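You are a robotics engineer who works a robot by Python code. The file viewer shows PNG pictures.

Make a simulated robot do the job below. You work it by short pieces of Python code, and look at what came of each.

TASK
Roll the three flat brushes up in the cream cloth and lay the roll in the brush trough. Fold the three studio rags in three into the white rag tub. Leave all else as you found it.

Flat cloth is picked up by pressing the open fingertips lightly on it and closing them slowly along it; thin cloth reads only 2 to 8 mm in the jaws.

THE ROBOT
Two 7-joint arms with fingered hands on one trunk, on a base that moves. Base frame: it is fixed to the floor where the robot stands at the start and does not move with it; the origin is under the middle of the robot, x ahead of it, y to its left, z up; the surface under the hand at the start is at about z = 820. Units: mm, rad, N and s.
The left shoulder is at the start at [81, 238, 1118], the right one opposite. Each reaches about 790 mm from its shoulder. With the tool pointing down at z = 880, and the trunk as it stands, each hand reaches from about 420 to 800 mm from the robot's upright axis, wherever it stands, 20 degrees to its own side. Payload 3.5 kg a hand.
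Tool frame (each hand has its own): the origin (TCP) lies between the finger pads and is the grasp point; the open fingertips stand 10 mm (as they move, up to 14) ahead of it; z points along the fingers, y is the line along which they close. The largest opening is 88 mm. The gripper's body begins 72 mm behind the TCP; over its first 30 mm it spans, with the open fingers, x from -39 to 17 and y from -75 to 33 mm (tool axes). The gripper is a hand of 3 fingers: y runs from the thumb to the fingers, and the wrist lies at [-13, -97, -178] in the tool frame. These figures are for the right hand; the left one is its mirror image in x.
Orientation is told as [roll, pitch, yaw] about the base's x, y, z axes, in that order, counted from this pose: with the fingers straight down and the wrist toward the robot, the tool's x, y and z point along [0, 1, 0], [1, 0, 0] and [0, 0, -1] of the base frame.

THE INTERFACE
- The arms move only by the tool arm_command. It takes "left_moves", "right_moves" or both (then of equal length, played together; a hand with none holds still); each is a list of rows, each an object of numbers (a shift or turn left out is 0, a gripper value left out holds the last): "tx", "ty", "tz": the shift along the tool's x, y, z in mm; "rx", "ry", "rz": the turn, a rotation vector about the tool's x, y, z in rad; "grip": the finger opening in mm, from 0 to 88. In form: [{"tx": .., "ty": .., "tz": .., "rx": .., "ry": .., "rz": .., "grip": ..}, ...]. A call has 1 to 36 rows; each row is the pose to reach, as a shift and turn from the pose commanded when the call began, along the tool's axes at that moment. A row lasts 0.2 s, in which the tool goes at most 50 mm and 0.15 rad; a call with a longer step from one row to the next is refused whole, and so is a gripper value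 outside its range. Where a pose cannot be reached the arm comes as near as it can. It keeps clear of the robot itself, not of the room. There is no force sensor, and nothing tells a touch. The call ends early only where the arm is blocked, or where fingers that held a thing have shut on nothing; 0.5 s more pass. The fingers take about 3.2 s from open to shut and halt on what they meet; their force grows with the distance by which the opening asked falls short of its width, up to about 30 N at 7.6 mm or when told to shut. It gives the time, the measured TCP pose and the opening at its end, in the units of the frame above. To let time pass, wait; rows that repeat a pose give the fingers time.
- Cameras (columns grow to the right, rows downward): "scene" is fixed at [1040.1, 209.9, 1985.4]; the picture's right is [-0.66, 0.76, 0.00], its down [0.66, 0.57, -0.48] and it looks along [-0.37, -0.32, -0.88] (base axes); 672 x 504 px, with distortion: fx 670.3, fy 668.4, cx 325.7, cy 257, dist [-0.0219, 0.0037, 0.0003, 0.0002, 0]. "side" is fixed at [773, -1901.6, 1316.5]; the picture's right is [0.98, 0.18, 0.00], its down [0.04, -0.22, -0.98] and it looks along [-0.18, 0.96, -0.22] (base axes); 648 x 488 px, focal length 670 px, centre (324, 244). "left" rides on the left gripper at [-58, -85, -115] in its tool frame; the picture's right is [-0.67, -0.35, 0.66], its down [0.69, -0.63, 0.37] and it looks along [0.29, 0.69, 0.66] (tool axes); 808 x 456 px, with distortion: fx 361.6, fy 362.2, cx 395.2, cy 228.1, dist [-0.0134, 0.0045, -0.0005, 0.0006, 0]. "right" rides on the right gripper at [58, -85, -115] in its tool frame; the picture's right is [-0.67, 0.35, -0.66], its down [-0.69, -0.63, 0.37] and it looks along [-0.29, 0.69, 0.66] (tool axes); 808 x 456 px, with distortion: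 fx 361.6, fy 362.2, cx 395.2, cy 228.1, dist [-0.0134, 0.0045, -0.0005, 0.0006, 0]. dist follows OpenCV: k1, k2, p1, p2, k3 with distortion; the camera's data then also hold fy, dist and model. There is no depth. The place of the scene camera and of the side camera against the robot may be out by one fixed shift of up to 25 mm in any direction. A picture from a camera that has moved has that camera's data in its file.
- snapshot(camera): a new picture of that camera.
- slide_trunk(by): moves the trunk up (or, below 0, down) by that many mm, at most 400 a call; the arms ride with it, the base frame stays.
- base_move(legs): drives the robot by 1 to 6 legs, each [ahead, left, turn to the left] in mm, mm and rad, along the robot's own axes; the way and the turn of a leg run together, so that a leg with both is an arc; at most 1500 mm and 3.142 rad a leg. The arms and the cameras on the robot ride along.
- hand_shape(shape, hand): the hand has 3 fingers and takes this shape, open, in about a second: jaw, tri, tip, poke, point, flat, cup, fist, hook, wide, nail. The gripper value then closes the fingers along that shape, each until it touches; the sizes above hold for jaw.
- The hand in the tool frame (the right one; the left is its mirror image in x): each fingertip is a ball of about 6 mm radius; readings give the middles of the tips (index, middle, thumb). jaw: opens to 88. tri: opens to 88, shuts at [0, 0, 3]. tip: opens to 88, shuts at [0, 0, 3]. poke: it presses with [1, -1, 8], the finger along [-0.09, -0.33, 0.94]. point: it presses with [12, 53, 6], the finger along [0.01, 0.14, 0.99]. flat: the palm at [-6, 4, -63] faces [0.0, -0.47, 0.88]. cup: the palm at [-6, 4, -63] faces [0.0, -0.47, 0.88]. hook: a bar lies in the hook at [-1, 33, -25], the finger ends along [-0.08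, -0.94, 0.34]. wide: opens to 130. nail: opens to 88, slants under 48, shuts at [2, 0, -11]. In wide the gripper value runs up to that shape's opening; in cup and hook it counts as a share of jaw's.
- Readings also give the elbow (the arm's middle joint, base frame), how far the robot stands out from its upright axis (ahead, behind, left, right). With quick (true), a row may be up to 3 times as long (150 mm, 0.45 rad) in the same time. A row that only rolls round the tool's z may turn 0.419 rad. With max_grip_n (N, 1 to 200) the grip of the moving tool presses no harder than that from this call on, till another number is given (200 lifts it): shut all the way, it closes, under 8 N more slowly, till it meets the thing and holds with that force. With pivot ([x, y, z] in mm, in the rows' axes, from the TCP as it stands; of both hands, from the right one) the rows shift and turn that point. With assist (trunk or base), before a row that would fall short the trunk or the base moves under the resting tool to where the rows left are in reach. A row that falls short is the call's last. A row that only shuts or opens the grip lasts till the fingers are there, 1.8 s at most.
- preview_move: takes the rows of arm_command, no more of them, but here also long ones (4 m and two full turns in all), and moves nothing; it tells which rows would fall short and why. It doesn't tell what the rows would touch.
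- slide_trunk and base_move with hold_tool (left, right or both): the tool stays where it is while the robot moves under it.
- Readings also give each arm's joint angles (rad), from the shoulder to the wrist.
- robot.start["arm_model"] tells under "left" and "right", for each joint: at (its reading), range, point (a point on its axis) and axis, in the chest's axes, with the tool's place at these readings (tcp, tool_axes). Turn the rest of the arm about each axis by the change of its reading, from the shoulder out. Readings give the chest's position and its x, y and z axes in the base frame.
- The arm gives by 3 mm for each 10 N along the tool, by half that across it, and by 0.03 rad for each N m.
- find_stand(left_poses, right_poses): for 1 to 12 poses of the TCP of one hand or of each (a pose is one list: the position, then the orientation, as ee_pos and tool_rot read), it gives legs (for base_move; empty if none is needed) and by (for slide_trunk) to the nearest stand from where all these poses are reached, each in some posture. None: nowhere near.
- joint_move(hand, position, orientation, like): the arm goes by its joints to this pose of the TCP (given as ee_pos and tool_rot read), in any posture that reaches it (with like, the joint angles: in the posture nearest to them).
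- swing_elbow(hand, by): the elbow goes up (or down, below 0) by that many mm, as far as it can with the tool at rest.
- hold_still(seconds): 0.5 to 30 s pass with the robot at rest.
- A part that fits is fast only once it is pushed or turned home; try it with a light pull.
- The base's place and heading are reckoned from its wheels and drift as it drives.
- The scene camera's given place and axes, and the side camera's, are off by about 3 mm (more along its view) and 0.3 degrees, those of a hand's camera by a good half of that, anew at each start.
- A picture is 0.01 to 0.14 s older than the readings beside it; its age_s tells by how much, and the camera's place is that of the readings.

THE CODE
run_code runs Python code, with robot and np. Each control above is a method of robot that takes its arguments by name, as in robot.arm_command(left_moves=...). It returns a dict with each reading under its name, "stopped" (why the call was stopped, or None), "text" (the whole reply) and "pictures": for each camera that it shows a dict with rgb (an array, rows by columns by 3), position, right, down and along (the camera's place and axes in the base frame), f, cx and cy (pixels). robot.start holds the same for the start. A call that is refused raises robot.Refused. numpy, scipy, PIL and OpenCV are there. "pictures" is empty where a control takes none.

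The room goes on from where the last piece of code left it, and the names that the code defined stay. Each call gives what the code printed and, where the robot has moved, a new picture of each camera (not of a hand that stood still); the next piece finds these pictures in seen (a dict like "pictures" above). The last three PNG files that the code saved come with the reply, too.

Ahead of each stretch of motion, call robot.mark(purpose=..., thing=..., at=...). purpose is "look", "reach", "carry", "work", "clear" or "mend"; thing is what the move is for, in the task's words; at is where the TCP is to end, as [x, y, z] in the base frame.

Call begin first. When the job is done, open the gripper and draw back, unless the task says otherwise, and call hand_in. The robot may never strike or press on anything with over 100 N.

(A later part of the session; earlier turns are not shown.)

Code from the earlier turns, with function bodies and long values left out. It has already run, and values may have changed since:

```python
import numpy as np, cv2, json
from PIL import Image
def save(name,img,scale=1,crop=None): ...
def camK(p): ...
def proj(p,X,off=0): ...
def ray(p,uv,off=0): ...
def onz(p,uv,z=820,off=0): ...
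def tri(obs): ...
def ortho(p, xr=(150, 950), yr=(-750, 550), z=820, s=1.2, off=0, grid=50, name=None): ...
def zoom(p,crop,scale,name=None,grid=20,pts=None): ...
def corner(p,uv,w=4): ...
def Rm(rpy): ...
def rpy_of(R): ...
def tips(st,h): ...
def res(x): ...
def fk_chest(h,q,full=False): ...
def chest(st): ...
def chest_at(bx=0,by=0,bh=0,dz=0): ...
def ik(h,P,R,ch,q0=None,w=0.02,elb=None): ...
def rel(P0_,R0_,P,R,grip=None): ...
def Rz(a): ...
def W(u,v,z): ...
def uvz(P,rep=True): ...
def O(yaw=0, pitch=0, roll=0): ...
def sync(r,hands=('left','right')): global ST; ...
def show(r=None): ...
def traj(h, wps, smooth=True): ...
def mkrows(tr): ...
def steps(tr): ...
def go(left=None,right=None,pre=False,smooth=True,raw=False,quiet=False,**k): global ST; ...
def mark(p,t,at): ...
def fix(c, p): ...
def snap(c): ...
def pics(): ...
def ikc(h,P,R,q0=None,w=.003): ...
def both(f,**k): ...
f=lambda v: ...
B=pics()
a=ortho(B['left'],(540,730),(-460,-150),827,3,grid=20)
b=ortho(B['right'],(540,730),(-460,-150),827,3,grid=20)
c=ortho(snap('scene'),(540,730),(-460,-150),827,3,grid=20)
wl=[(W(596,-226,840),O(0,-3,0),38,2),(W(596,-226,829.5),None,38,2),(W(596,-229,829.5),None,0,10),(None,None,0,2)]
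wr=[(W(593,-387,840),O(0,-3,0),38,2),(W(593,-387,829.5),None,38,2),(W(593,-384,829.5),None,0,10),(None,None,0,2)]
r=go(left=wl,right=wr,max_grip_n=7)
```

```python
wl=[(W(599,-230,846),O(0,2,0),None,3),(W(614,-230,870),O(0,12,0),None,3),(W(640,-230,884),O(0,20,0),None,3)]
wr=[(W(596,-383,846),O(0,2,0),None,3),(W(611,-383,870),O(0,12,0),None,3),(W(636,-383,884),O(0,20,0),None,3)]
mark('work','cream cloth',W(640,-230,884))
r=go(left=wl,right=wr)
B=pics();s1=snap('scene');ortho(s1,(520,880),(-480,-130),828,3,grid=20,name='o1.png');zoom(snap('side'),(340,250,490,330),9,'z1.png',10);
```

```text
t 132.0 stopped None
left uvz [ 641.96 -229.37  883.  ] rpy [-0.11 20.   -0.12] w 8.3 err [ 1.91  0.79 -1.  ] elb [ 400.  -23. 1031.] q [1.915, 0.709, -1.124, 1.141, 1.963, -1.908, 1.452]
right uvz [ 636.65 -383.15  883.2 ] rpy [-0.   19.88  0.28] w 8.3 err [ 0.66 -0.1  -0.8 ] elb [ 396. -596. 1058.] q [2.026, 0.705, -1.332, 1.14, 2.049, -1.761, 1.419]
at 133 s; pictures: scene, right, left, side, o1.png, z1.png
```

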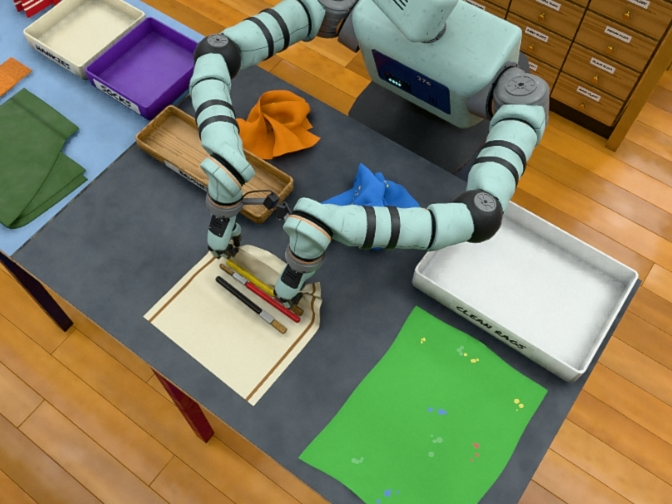

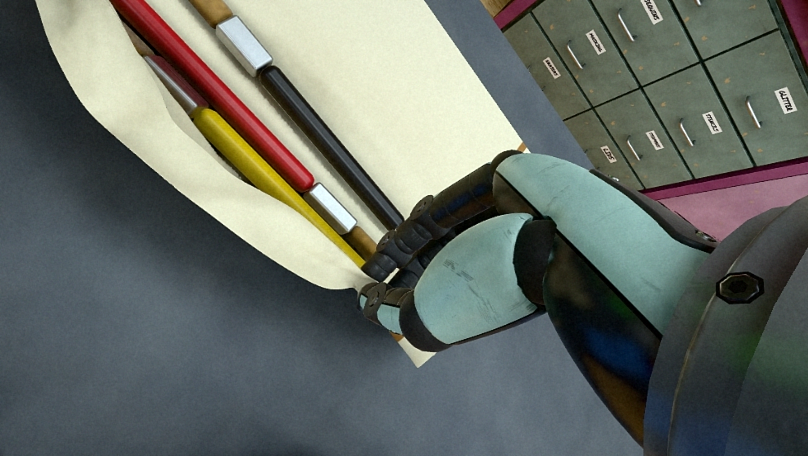

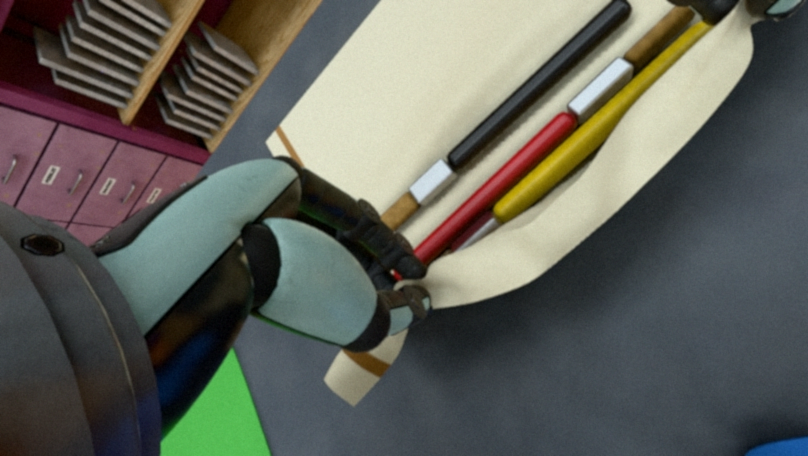

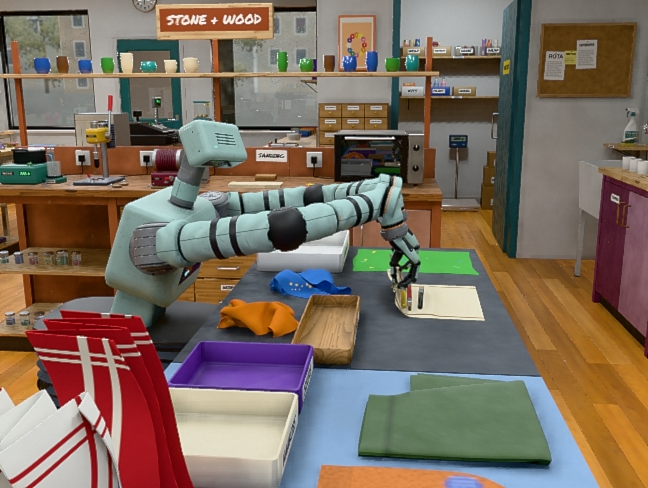

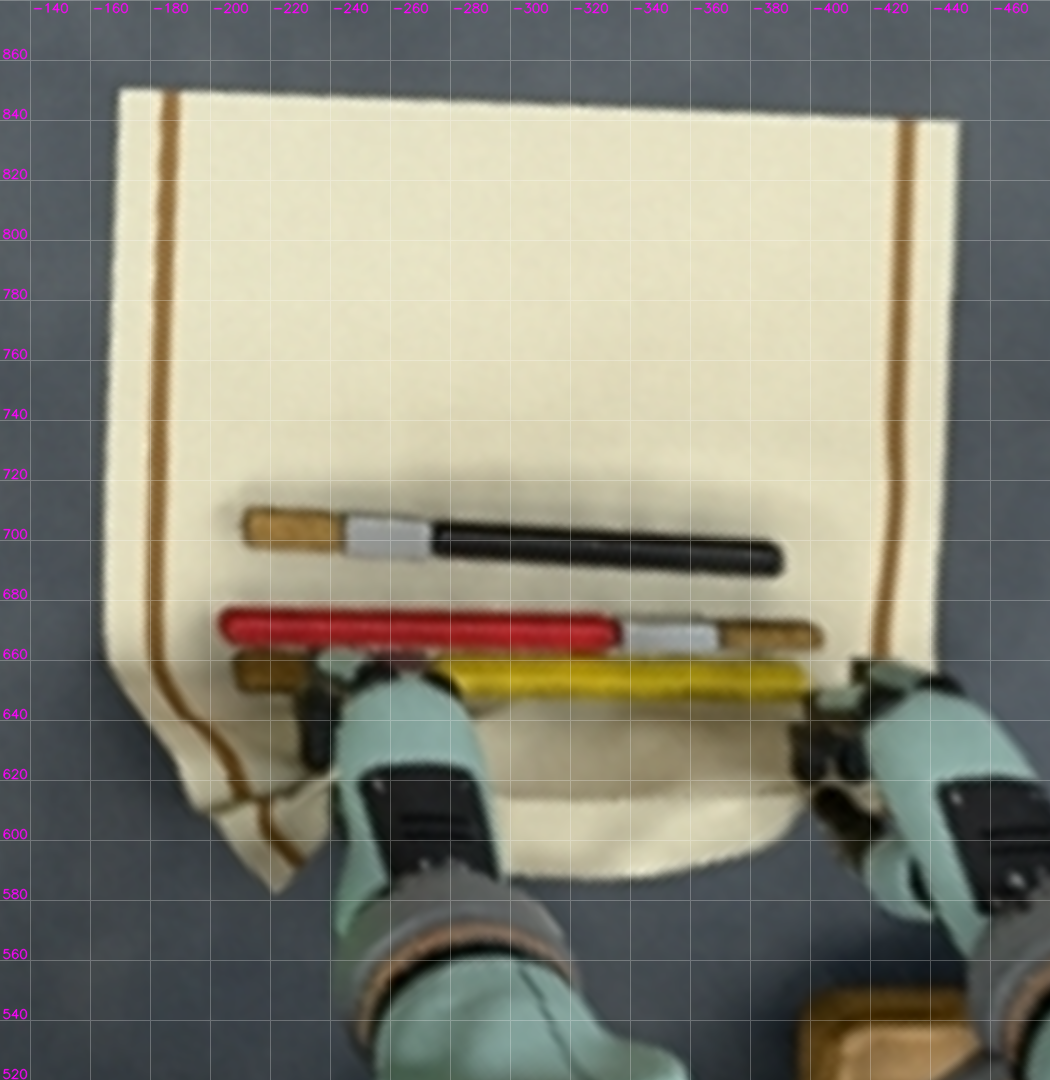

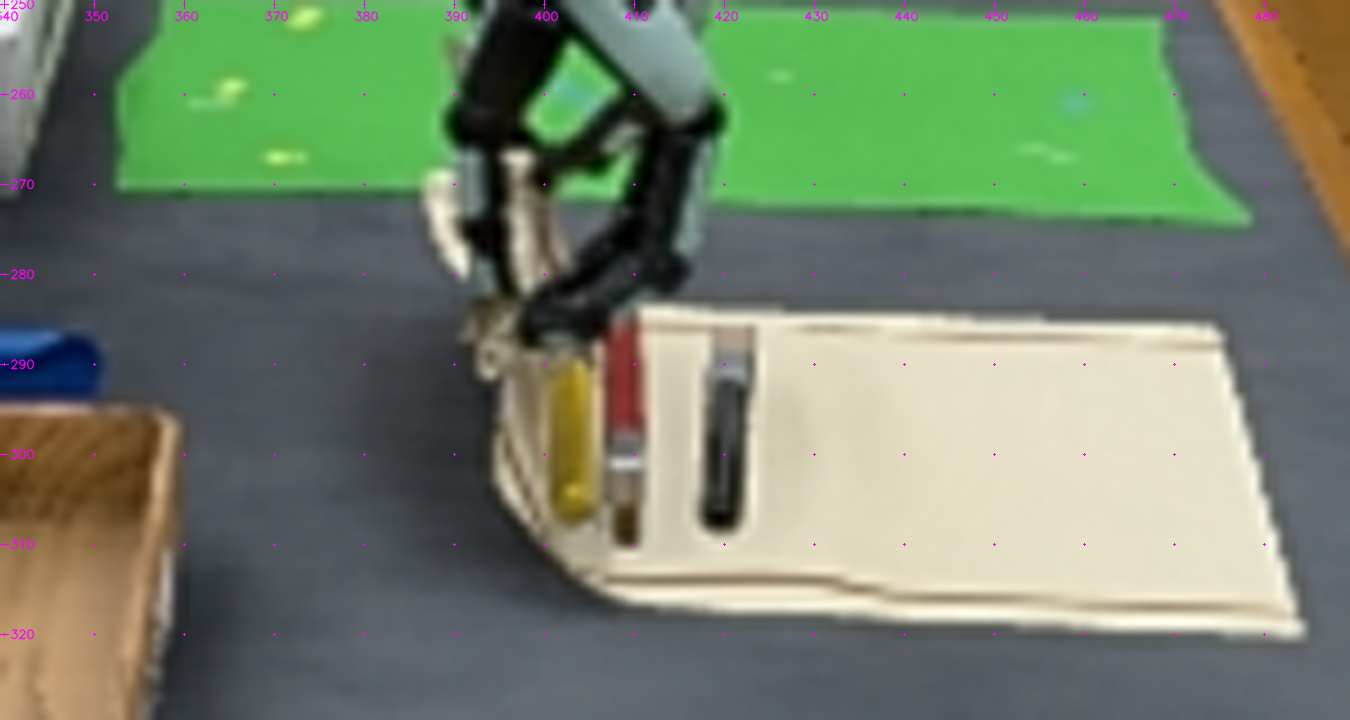

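```python
wl=[(W(675,-230,874),O(0,17,0),None,3),(W(706,-230,855),O(0,11,0),None,3),(W(721,-230,836),O(0,8,0),None,3)]
wr=[(W(671,-383,874),O(0,17,0),None,3),(W(701,-383,855),O(0,11,0),None,3),(W(715,-383,836),O(0,8,0),None,3)]
if 'every row' in go(left=wl,right=wr,pre=True):
    mark('work','cream cloth',W(721,-230,836))
    r=go(left=wl,right=wr)
    s1=snap('scene');ortho(s1,(580,880),(-480,-130),835,3,grid=20,name='o1.png');zoom(snap('side'),(360,250,490,330),9,'z1.png',10);
```

```text
{'left': (9, 12.9, 0.035), 'right': (9, 12.6, 0.035)}
every row is in reach
t 134.9 stopped None
left uvz [ 722.63 -229.38  836.1 ] rpy [ 0.11  8.19 -0.23] w 8.3 err [1.58 0.75 0.1 ] elb [ 407.  -60. 1001.] q [1.855, 0.562, -1.119, 0.853, 1.587, -1.538, 1.157]
right uvz [ 715.34 -382.8   835.8 ] rpy [-0.17  8.19  0.4 ] w 8.3 err [ 0.32  0.23 -0.2 ] elb [ 404. -562. 1021.] q [1.939, 0.562, -1.326, 0.869, 1.71, -1.445, 1.183]
at 136 s; pictures: scene, right, left, side, o1.png, z1.png
```

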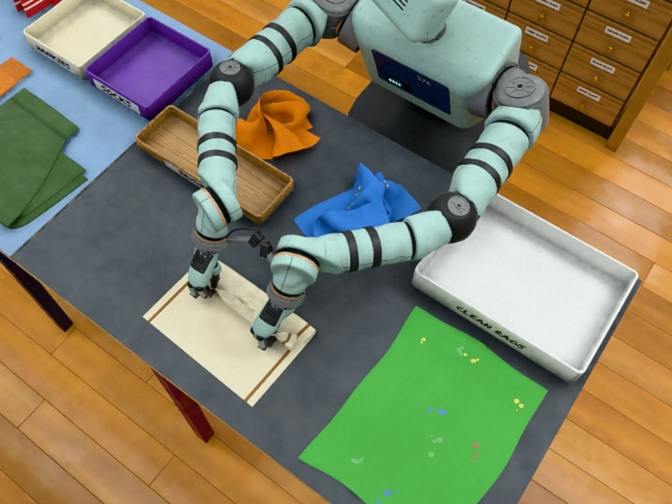

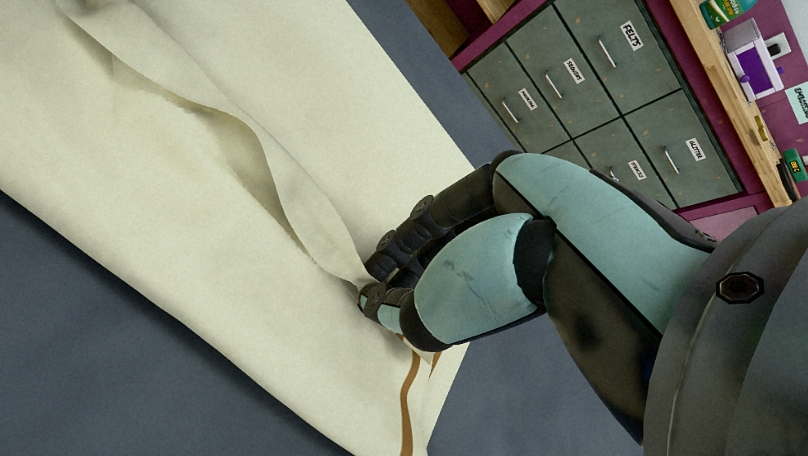

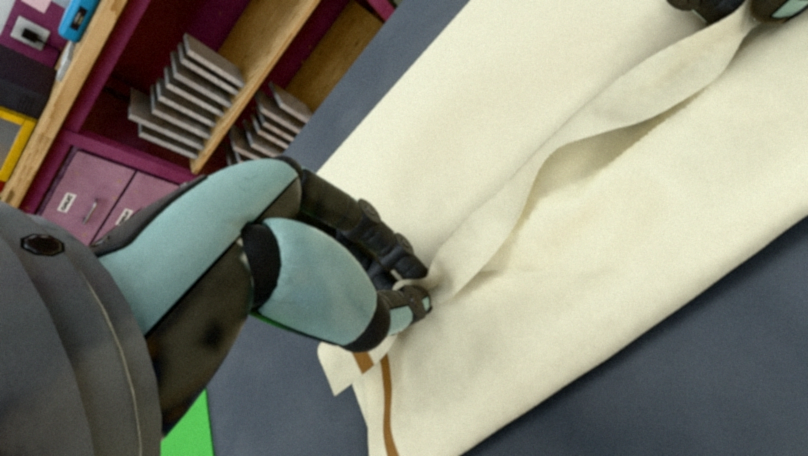

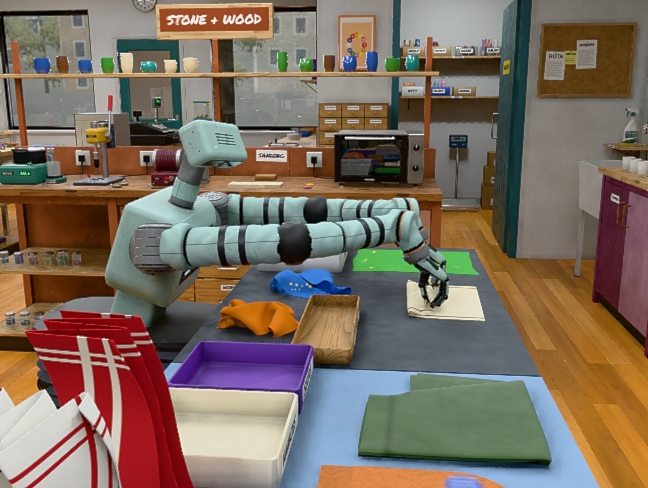

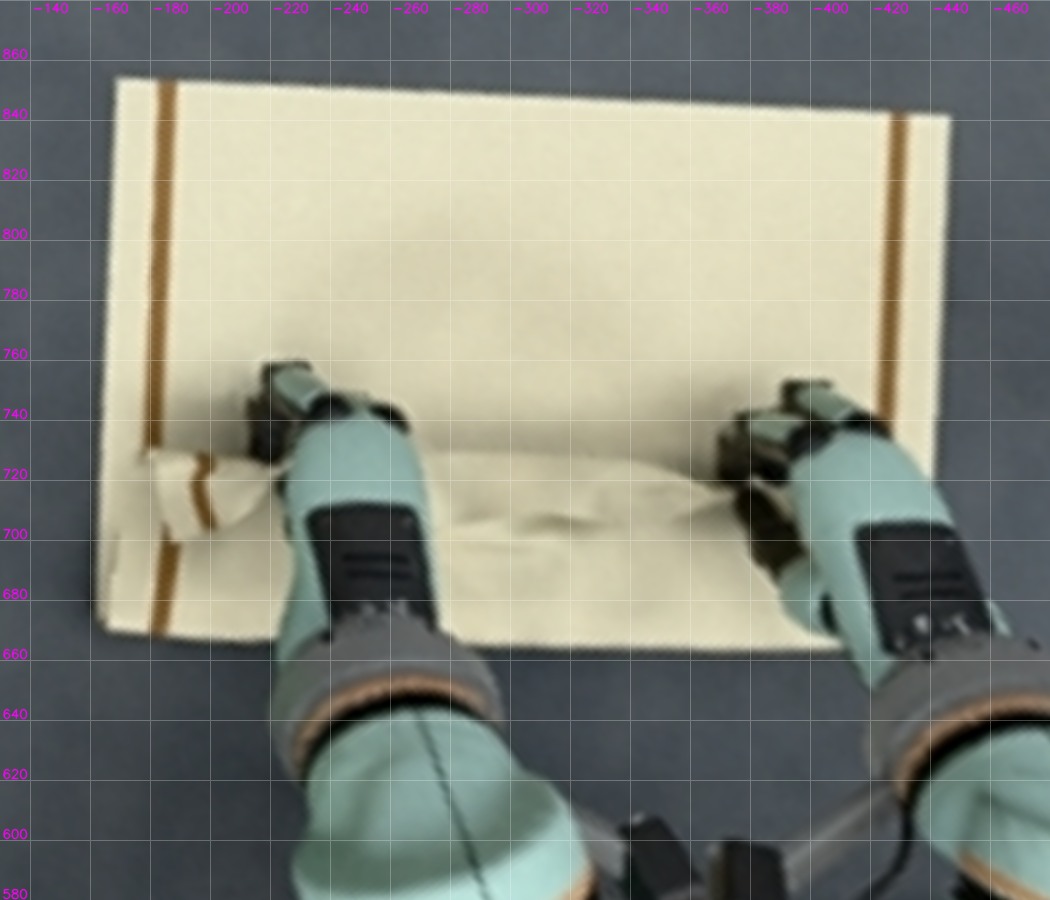

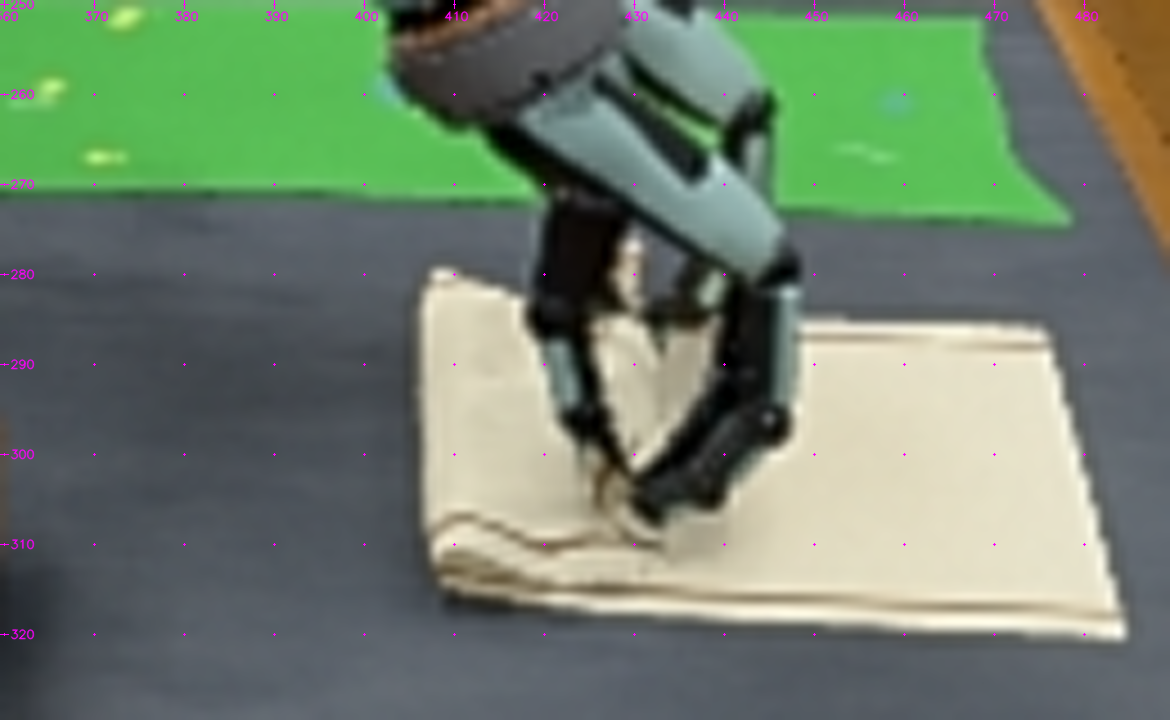

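```python
wl=[(W(724,-230,837),None,22,4),(W(718,-234,866),O(0,2,-3),45,4),(W(696,-243,862),O(0,-3,-8),72,5),(W(695,-243,845),None,72,2)]
wr=[(W(718,-383,837),None,22,4),(W(712,-378,866),O(0,2,3),45,4),(W(692,-363,862),O(0,-3,8),72,5),(W(691,-363,845),None,72,2)]
if 'every row' in go(left=wl,right=wr,pre=True):
    mark('reach','brush bundle in the cream cloth',W(695,-243,833))
    r=go(left=wl,right=wr);print(r['left_fingertips'],r['right_fingertips'])
    s1=snap('scene');ortho(s1,(580,880),(-480,-130),835,3,grid=20,name='o1.png');zoom(snap('side'),(360,250,490,330),9,'z1.png',10);
```

```text
{'left': (15, 10.8, 0.029), 'right': (15, 10.8, 0.029)}
every row is in reach
t 143.7 stopped None
left uvz [ 696.71 -242.    844.6 ] rpy [-8.02 -3.09  0.11] w 72.2 err [ 1.63  1.14 -0.4 ] elb [395.  10. 992.] q [1.766, 0.778, -1.138, 1.347, 1.393, -1.379, 1.471]
right uvz [ 691.38 -362.97  844.  ] rpy [ 7.91 -2.81  0.11] w 72.9 err [ 0.38  0.06 -1.  ] elb [ 395. -620. 1026.] q [1.913, 0.757, -1.372, 1.326, 1.464, -1.257, 1.524]
[[-6.4, 40.8, 4.1], [9.5, 40.8, 3.5], [-0.2, -42.6, 1.7]] [[5.6, 41.9, 4.1], [-8.8, 40.9, 4.1], [-1.5, -42.3, 3.2]]
at 144 s; pictures: scene, right, left, side, o1.png, z1.png
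```

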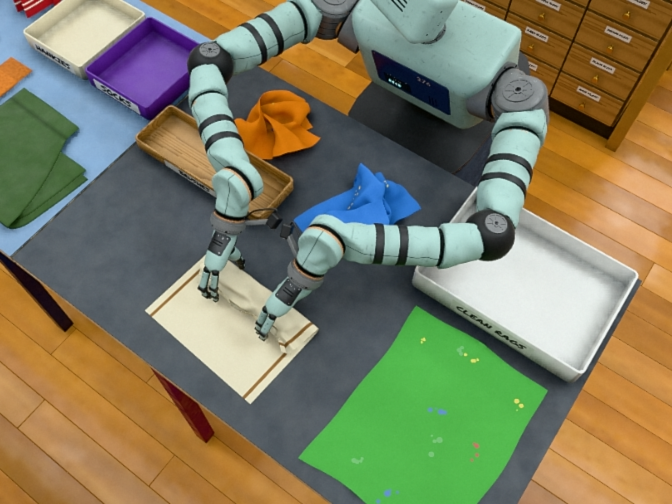

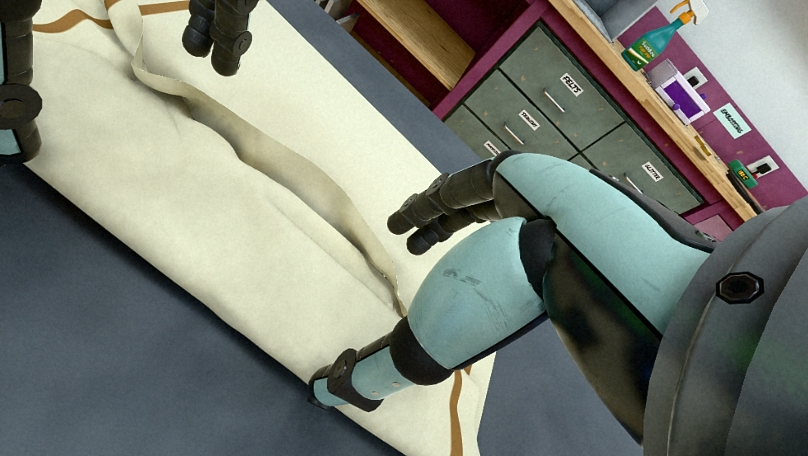

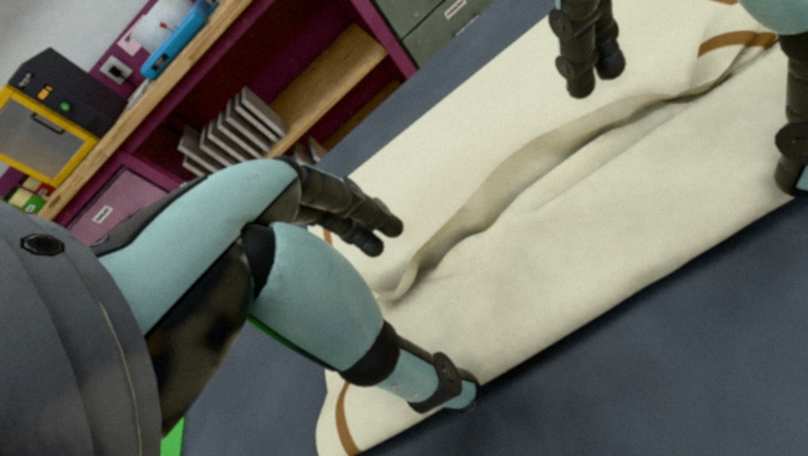

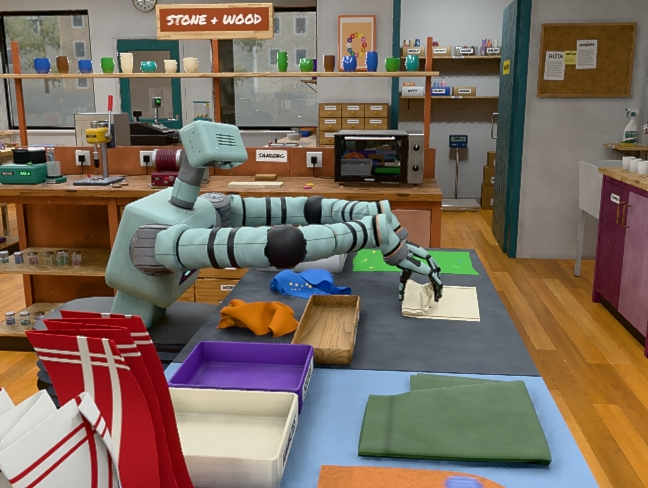

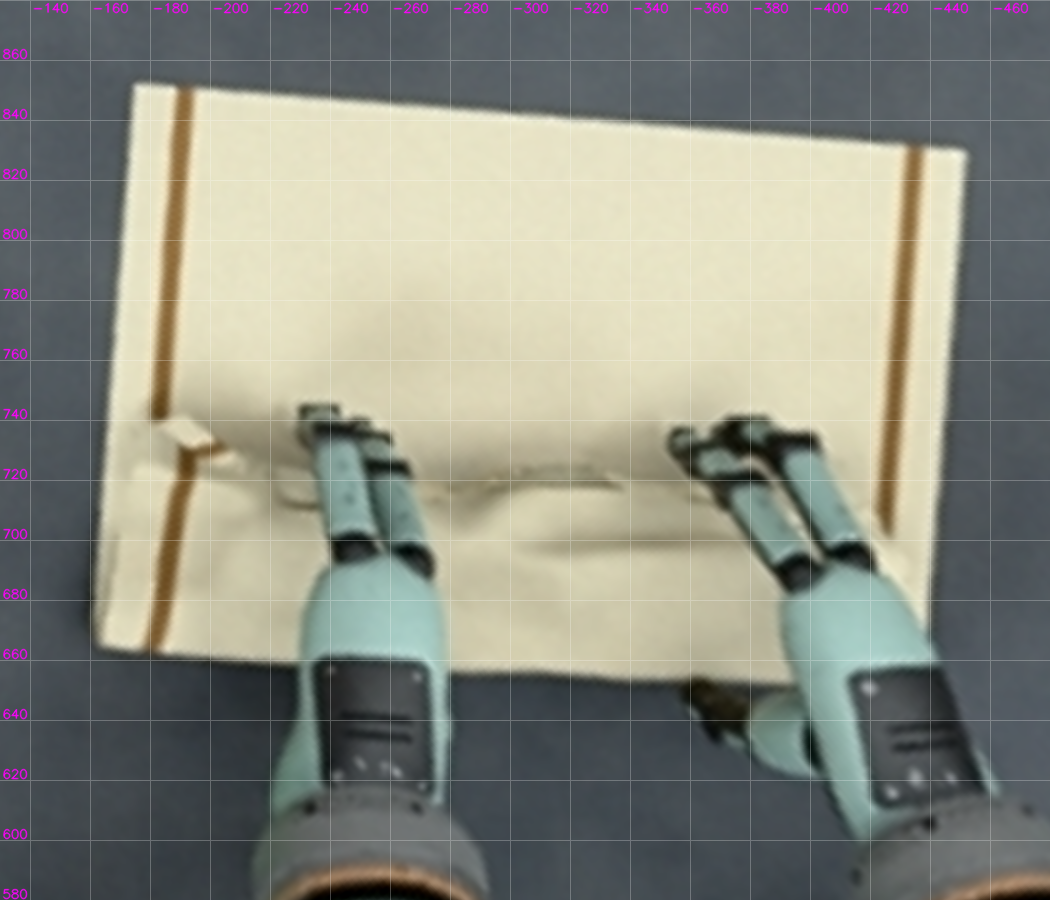

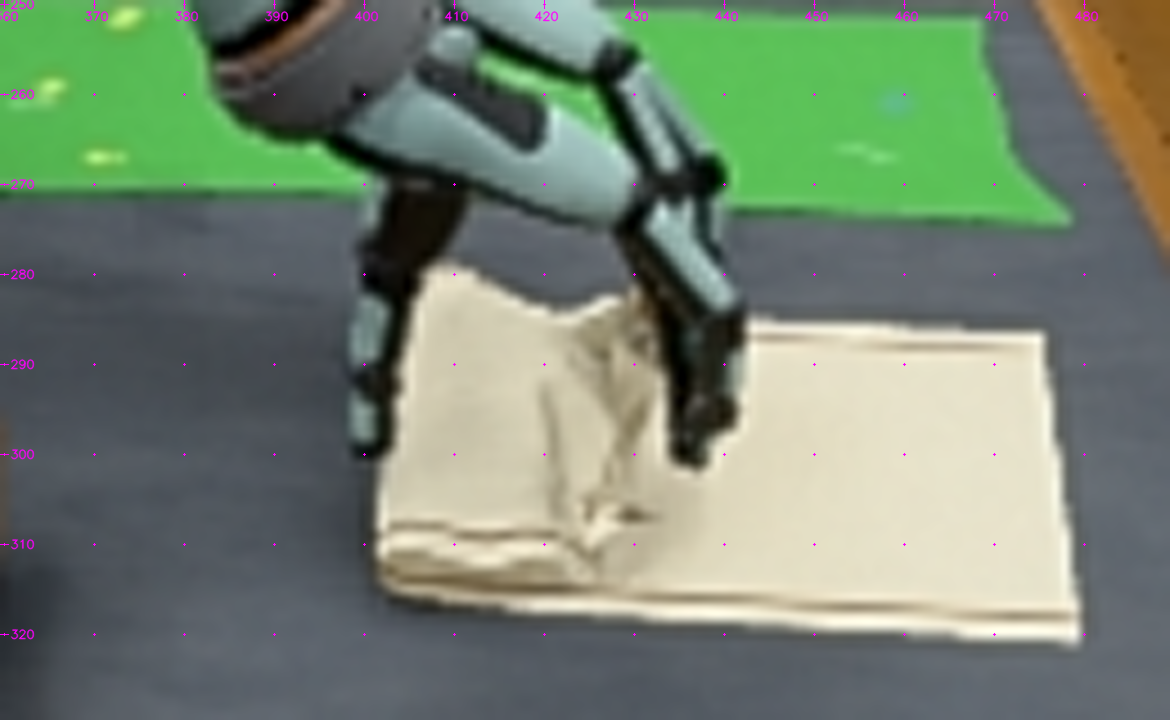

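```python
wl=[(W(686,-244,842),O(-3,-3,-8),74,2),(W(686,-244,833),None,74,2),(W(683,-244,832),None,45,6),(W(682,-244,831.5),None,22,5),(None,None,22,2)]
wr=[(W(682,-363,842),O(-3,-3,8),74,2),(W(682,-363,833),None,74,2),(W(678,-363,832),None,45,6),(W(677,-363,831.5),None,22,5),(None,None,22,2)]
mark('work','brush bundle in the cream cloth',W(682,-244,832))
r=go(left=wl,right=wr,max_grip_n=4);print(r['left_fingertips'],r['right_fingertips'])
s1=snap('scene');ortho(s1,(580,880),(-480,-130),835,3,grid=20,name='o1.png');zoom(snap('side'),(360,250,490,330),9,'z1.png',10);
```

```text
t 149.0 stopped None
left uvz [ 683.69 -242.94  831.2 ] rpy [-8.08 -2.98 -2.98] w 39.1 err [ 1.6  1.2 -0.3] elb [391.  20. 984.] q [1.726, 0.805, -1.133, 1.414, 1.375, -1.347, 1.443]
right uvz [ 676.85 -362.78  831.  ] rpy [ 8.02 -2.69 -2.69] w 37.3 err [-0.17  0.21 -0.5 ] elb [ 395. -626. 1023.] q [1.901, 0.773, -1.393, 1.408, 1.422, -1.295, 1.662]
[[-5.0, 26.4, 3.4], [9.7, 25.9, 3.1], [0.1, -25.9, 2.3]] [[4.3, 24.7, 3.0], [-8.9, 25.6, 3.1], [0.1, -24.3, 1.9]]
at 150 s; pictures: scene, right, left, side, o1.png, z1.png
```

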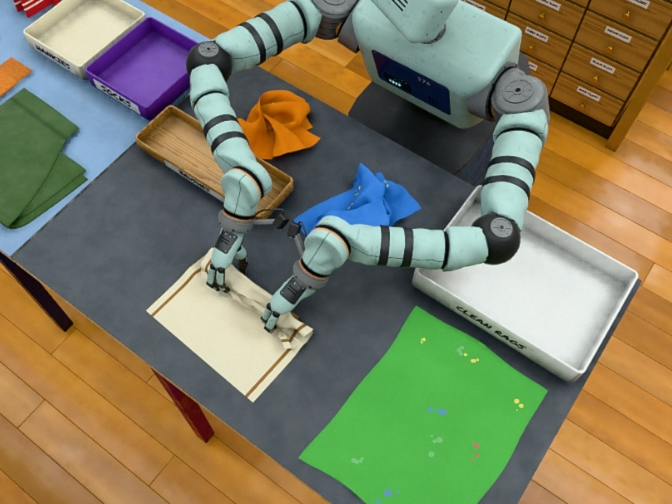

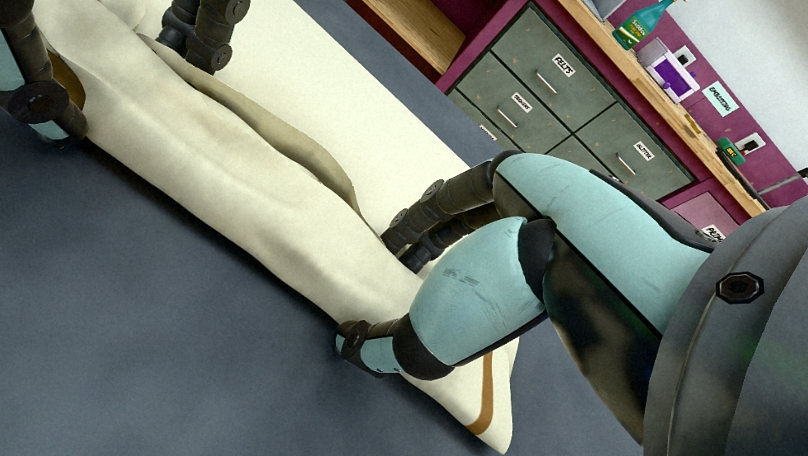

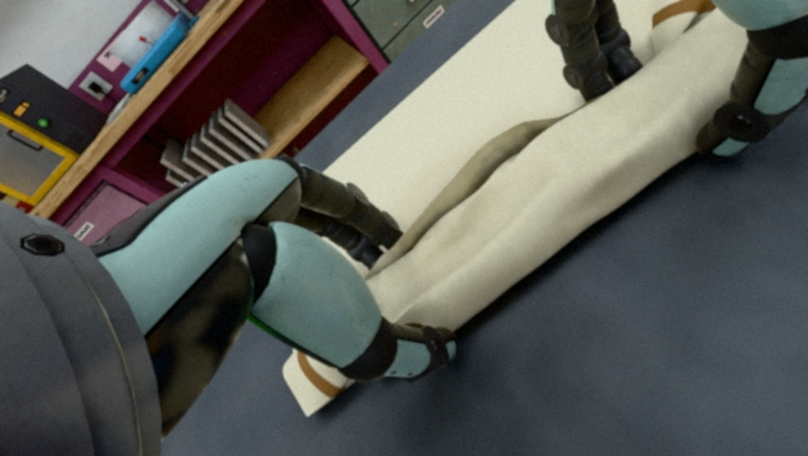

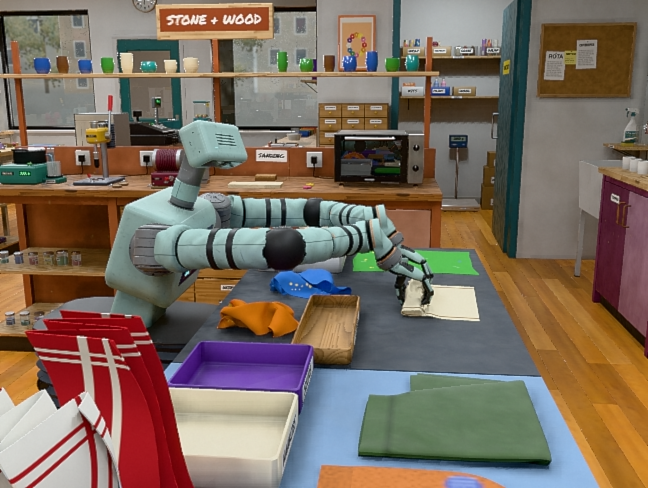

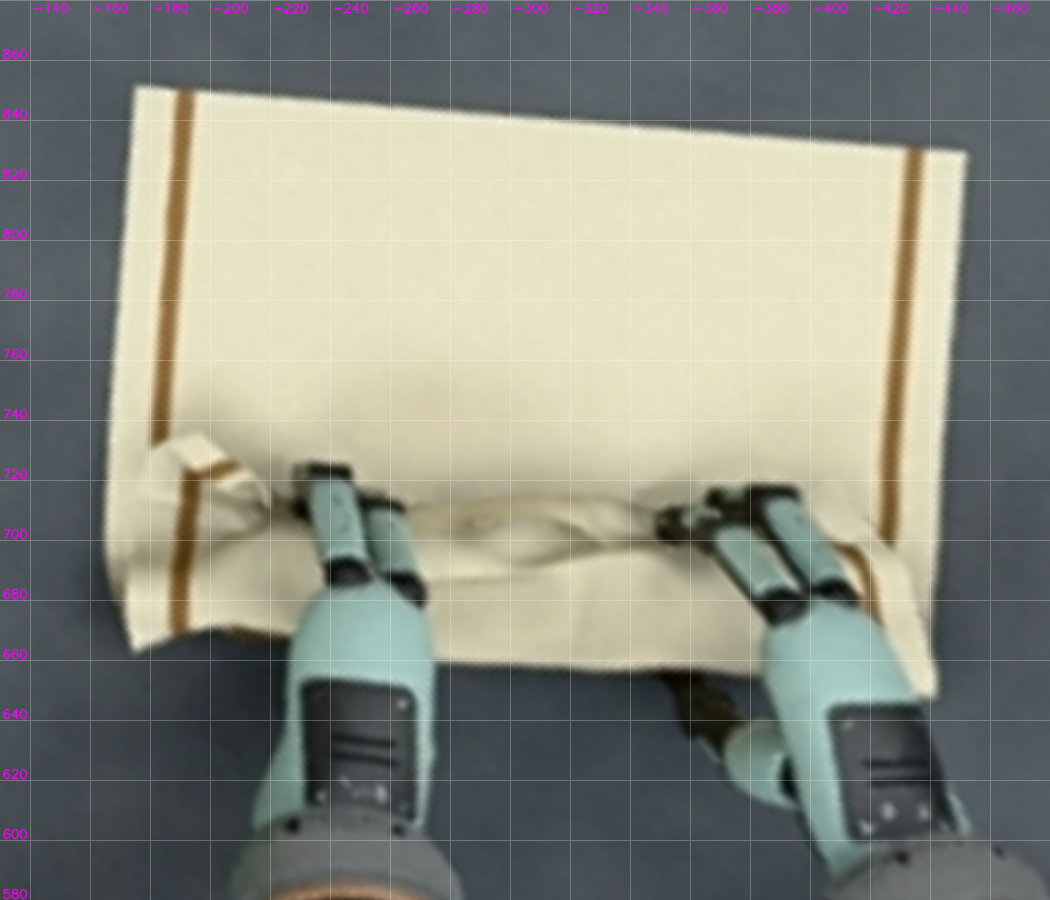

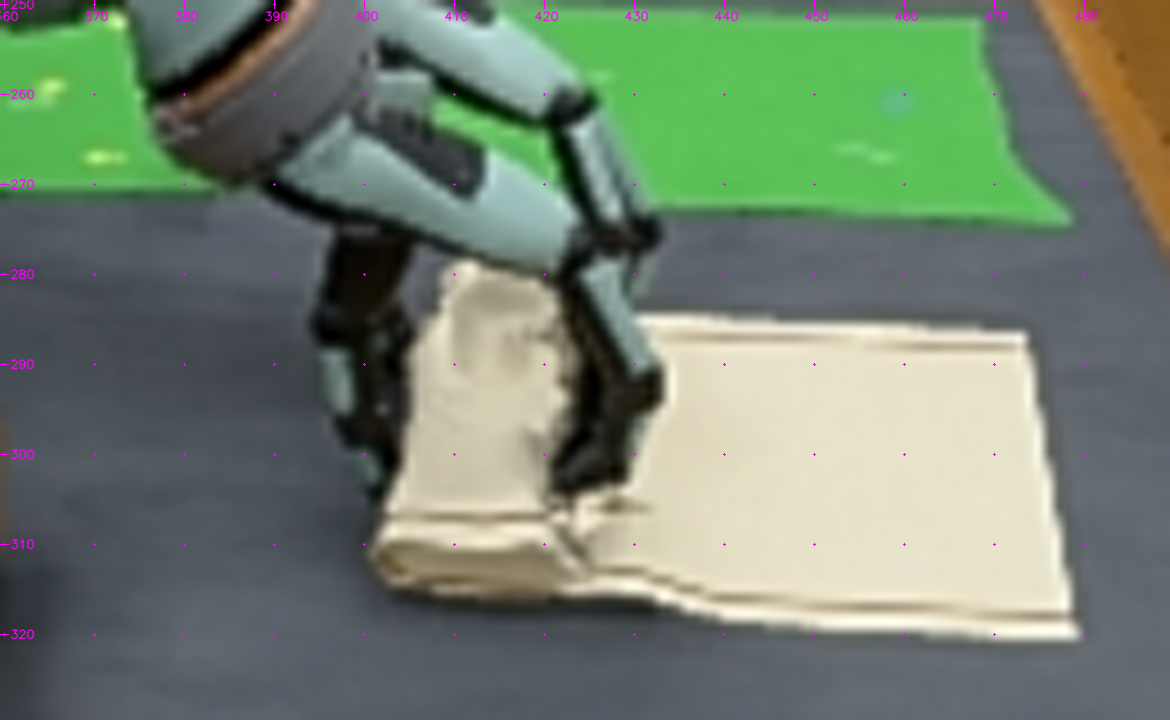

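```python
B=pics();r1=snap('right');l1=snap('left');s1=snap('scene')
a=zoom(r1,(0,0,160,170),5);b=zoom(s1,(255,295,335,380),10)
Image.fromarray(np.hstack([a,b])).save('z1.png');zoom(l1,(260,260,500,440),5,'z2.png');
```

```text
at 152 s; pictures: z1.png, z2.png
```

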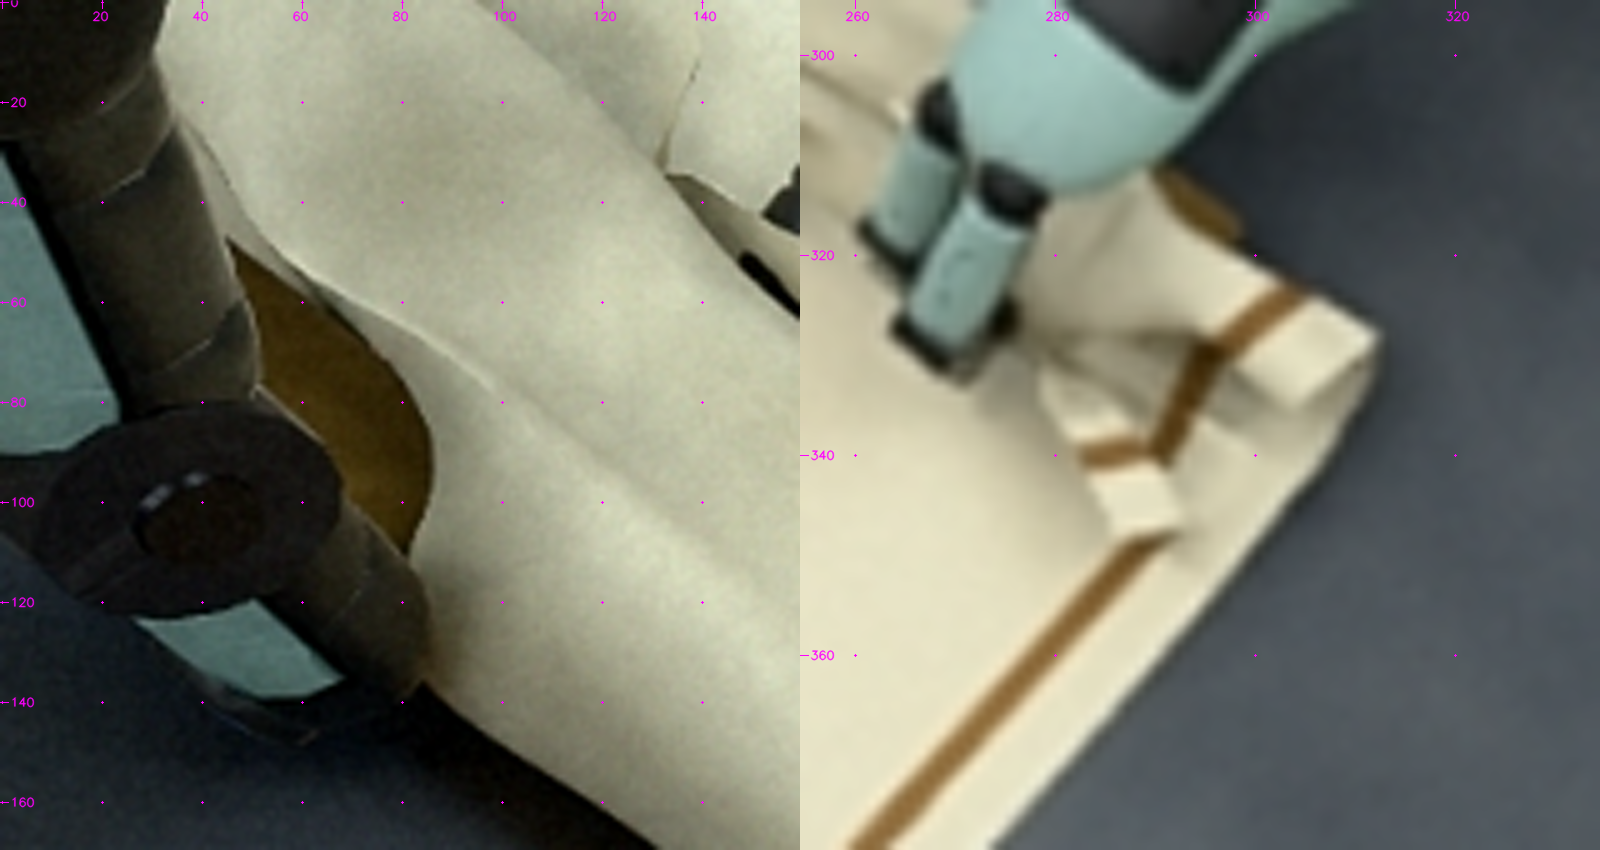

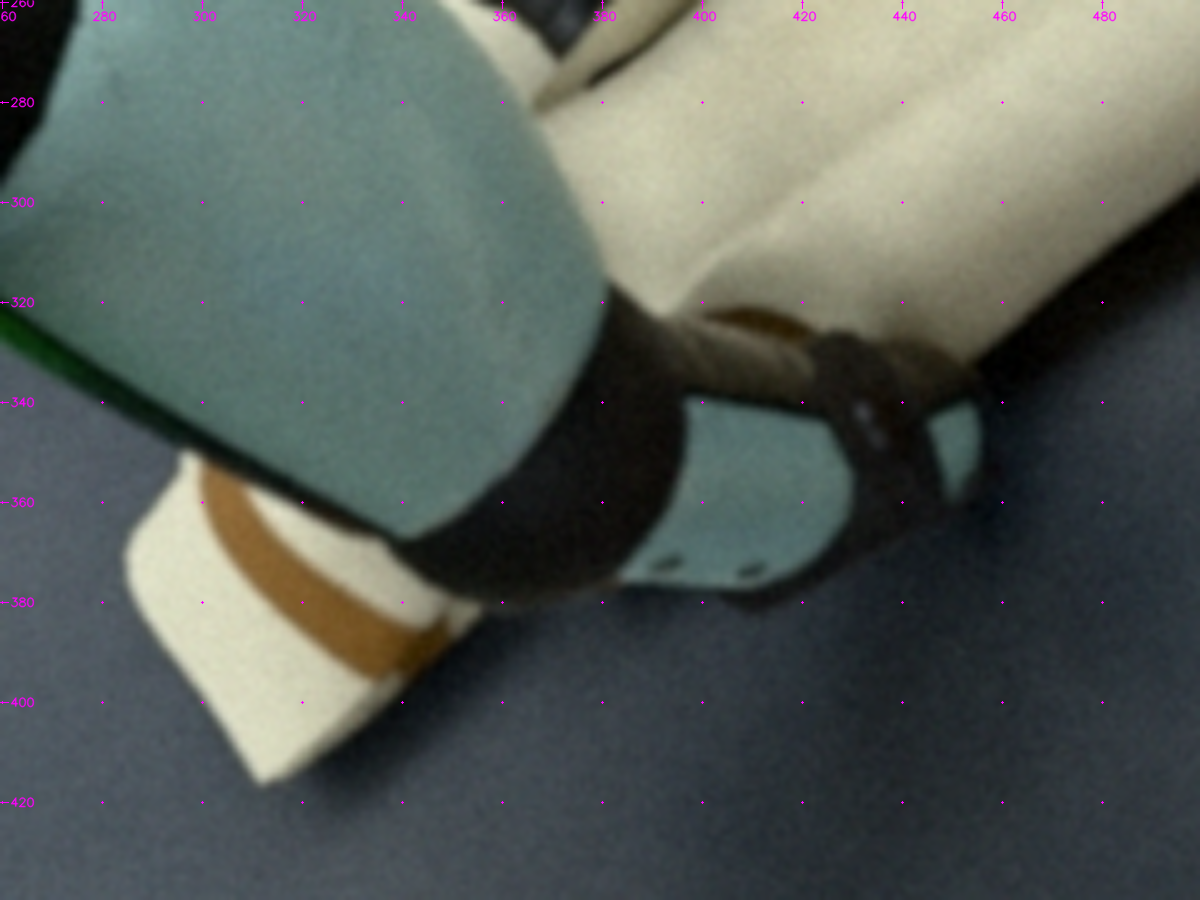

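```python
wl=[(W(680,-243,836),None,None,1),(W(606,-207,836),O(1,-2,-8),None,6),(W(603,-206,832),None,None,1)]
wr=[(W(675,-362,836),None,None,1),(W(609,-326,836),O(1,-2,8),None,6),(W(606,-325,832),None,None,1)]
mark('work','brush bundle in the cream cloth',W(603,-206,832))
r=go(left=wl,right=wr)
mark('reach','cream cloth far edge',W(700,-195,875))
wl=[(None,None,56,3),(W(605,-206,866),None,60,3),(W(690,-195,880),O(0,-4,-3),46,5)]
wr=[(None,None,56,3),(W(608,-325,866),None,60,3),(W(690,-340,880),O(0,-4,3),46,5)]
r=go(left=wl,right=wr)
s1=snap('scene');ortho(s1,(520,820),(-450,-100),828,3,grid=20,name='o1.png');zoom(snap('side'),(340,250,470,330),9,'z1.png',10);
```

```text
t 154.1 stopped None
left uvz [ 604.67 -204.63  831.9 ] rpy [-8.19 -2.12  1.09] w 39.1 err [ 1.55  1.5  -0.1 ] elb [360.  84. 994.] q [1.669, 1.038, -1.138, 1.847, 1.401, -1.501, 1.768]
right uvz [ 605.61 -325.02  831.6 ] rpy [ 8.08 -1.72  1.32] w 37.3 err [-0.39 -0.05 -0.4 ] elb [ 391. -630. 1037.] q [1.944, 0.801, -1.429, 1.682, 1.429, -1.388, 1.88]
t 157.7 stopped None
left uvz [ 691.74 -193.93  879.6 ] rpy [-3.21 -3.72  0.23] w 46.0 err [ 1.64  1.21 -0.4 ] elb [ 385.   37. 1011.] q [1.791, 0.887, -1.105, 1.415, 1.463, -1.496, 1.428]
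right uvz [ 690.   -339.48  879.  ] rpy [ 2.98 -3.61  0.28] w 45.8 err [-0.04  0.52 -1.  ] elb [ 399. -590. 1048.] q [2.007, 0.675, -1.377, 1.257, 1.524, -1.395, 1.539]
at 158 s; pictures: scene, right, left, side, o1.png, z1.png
```

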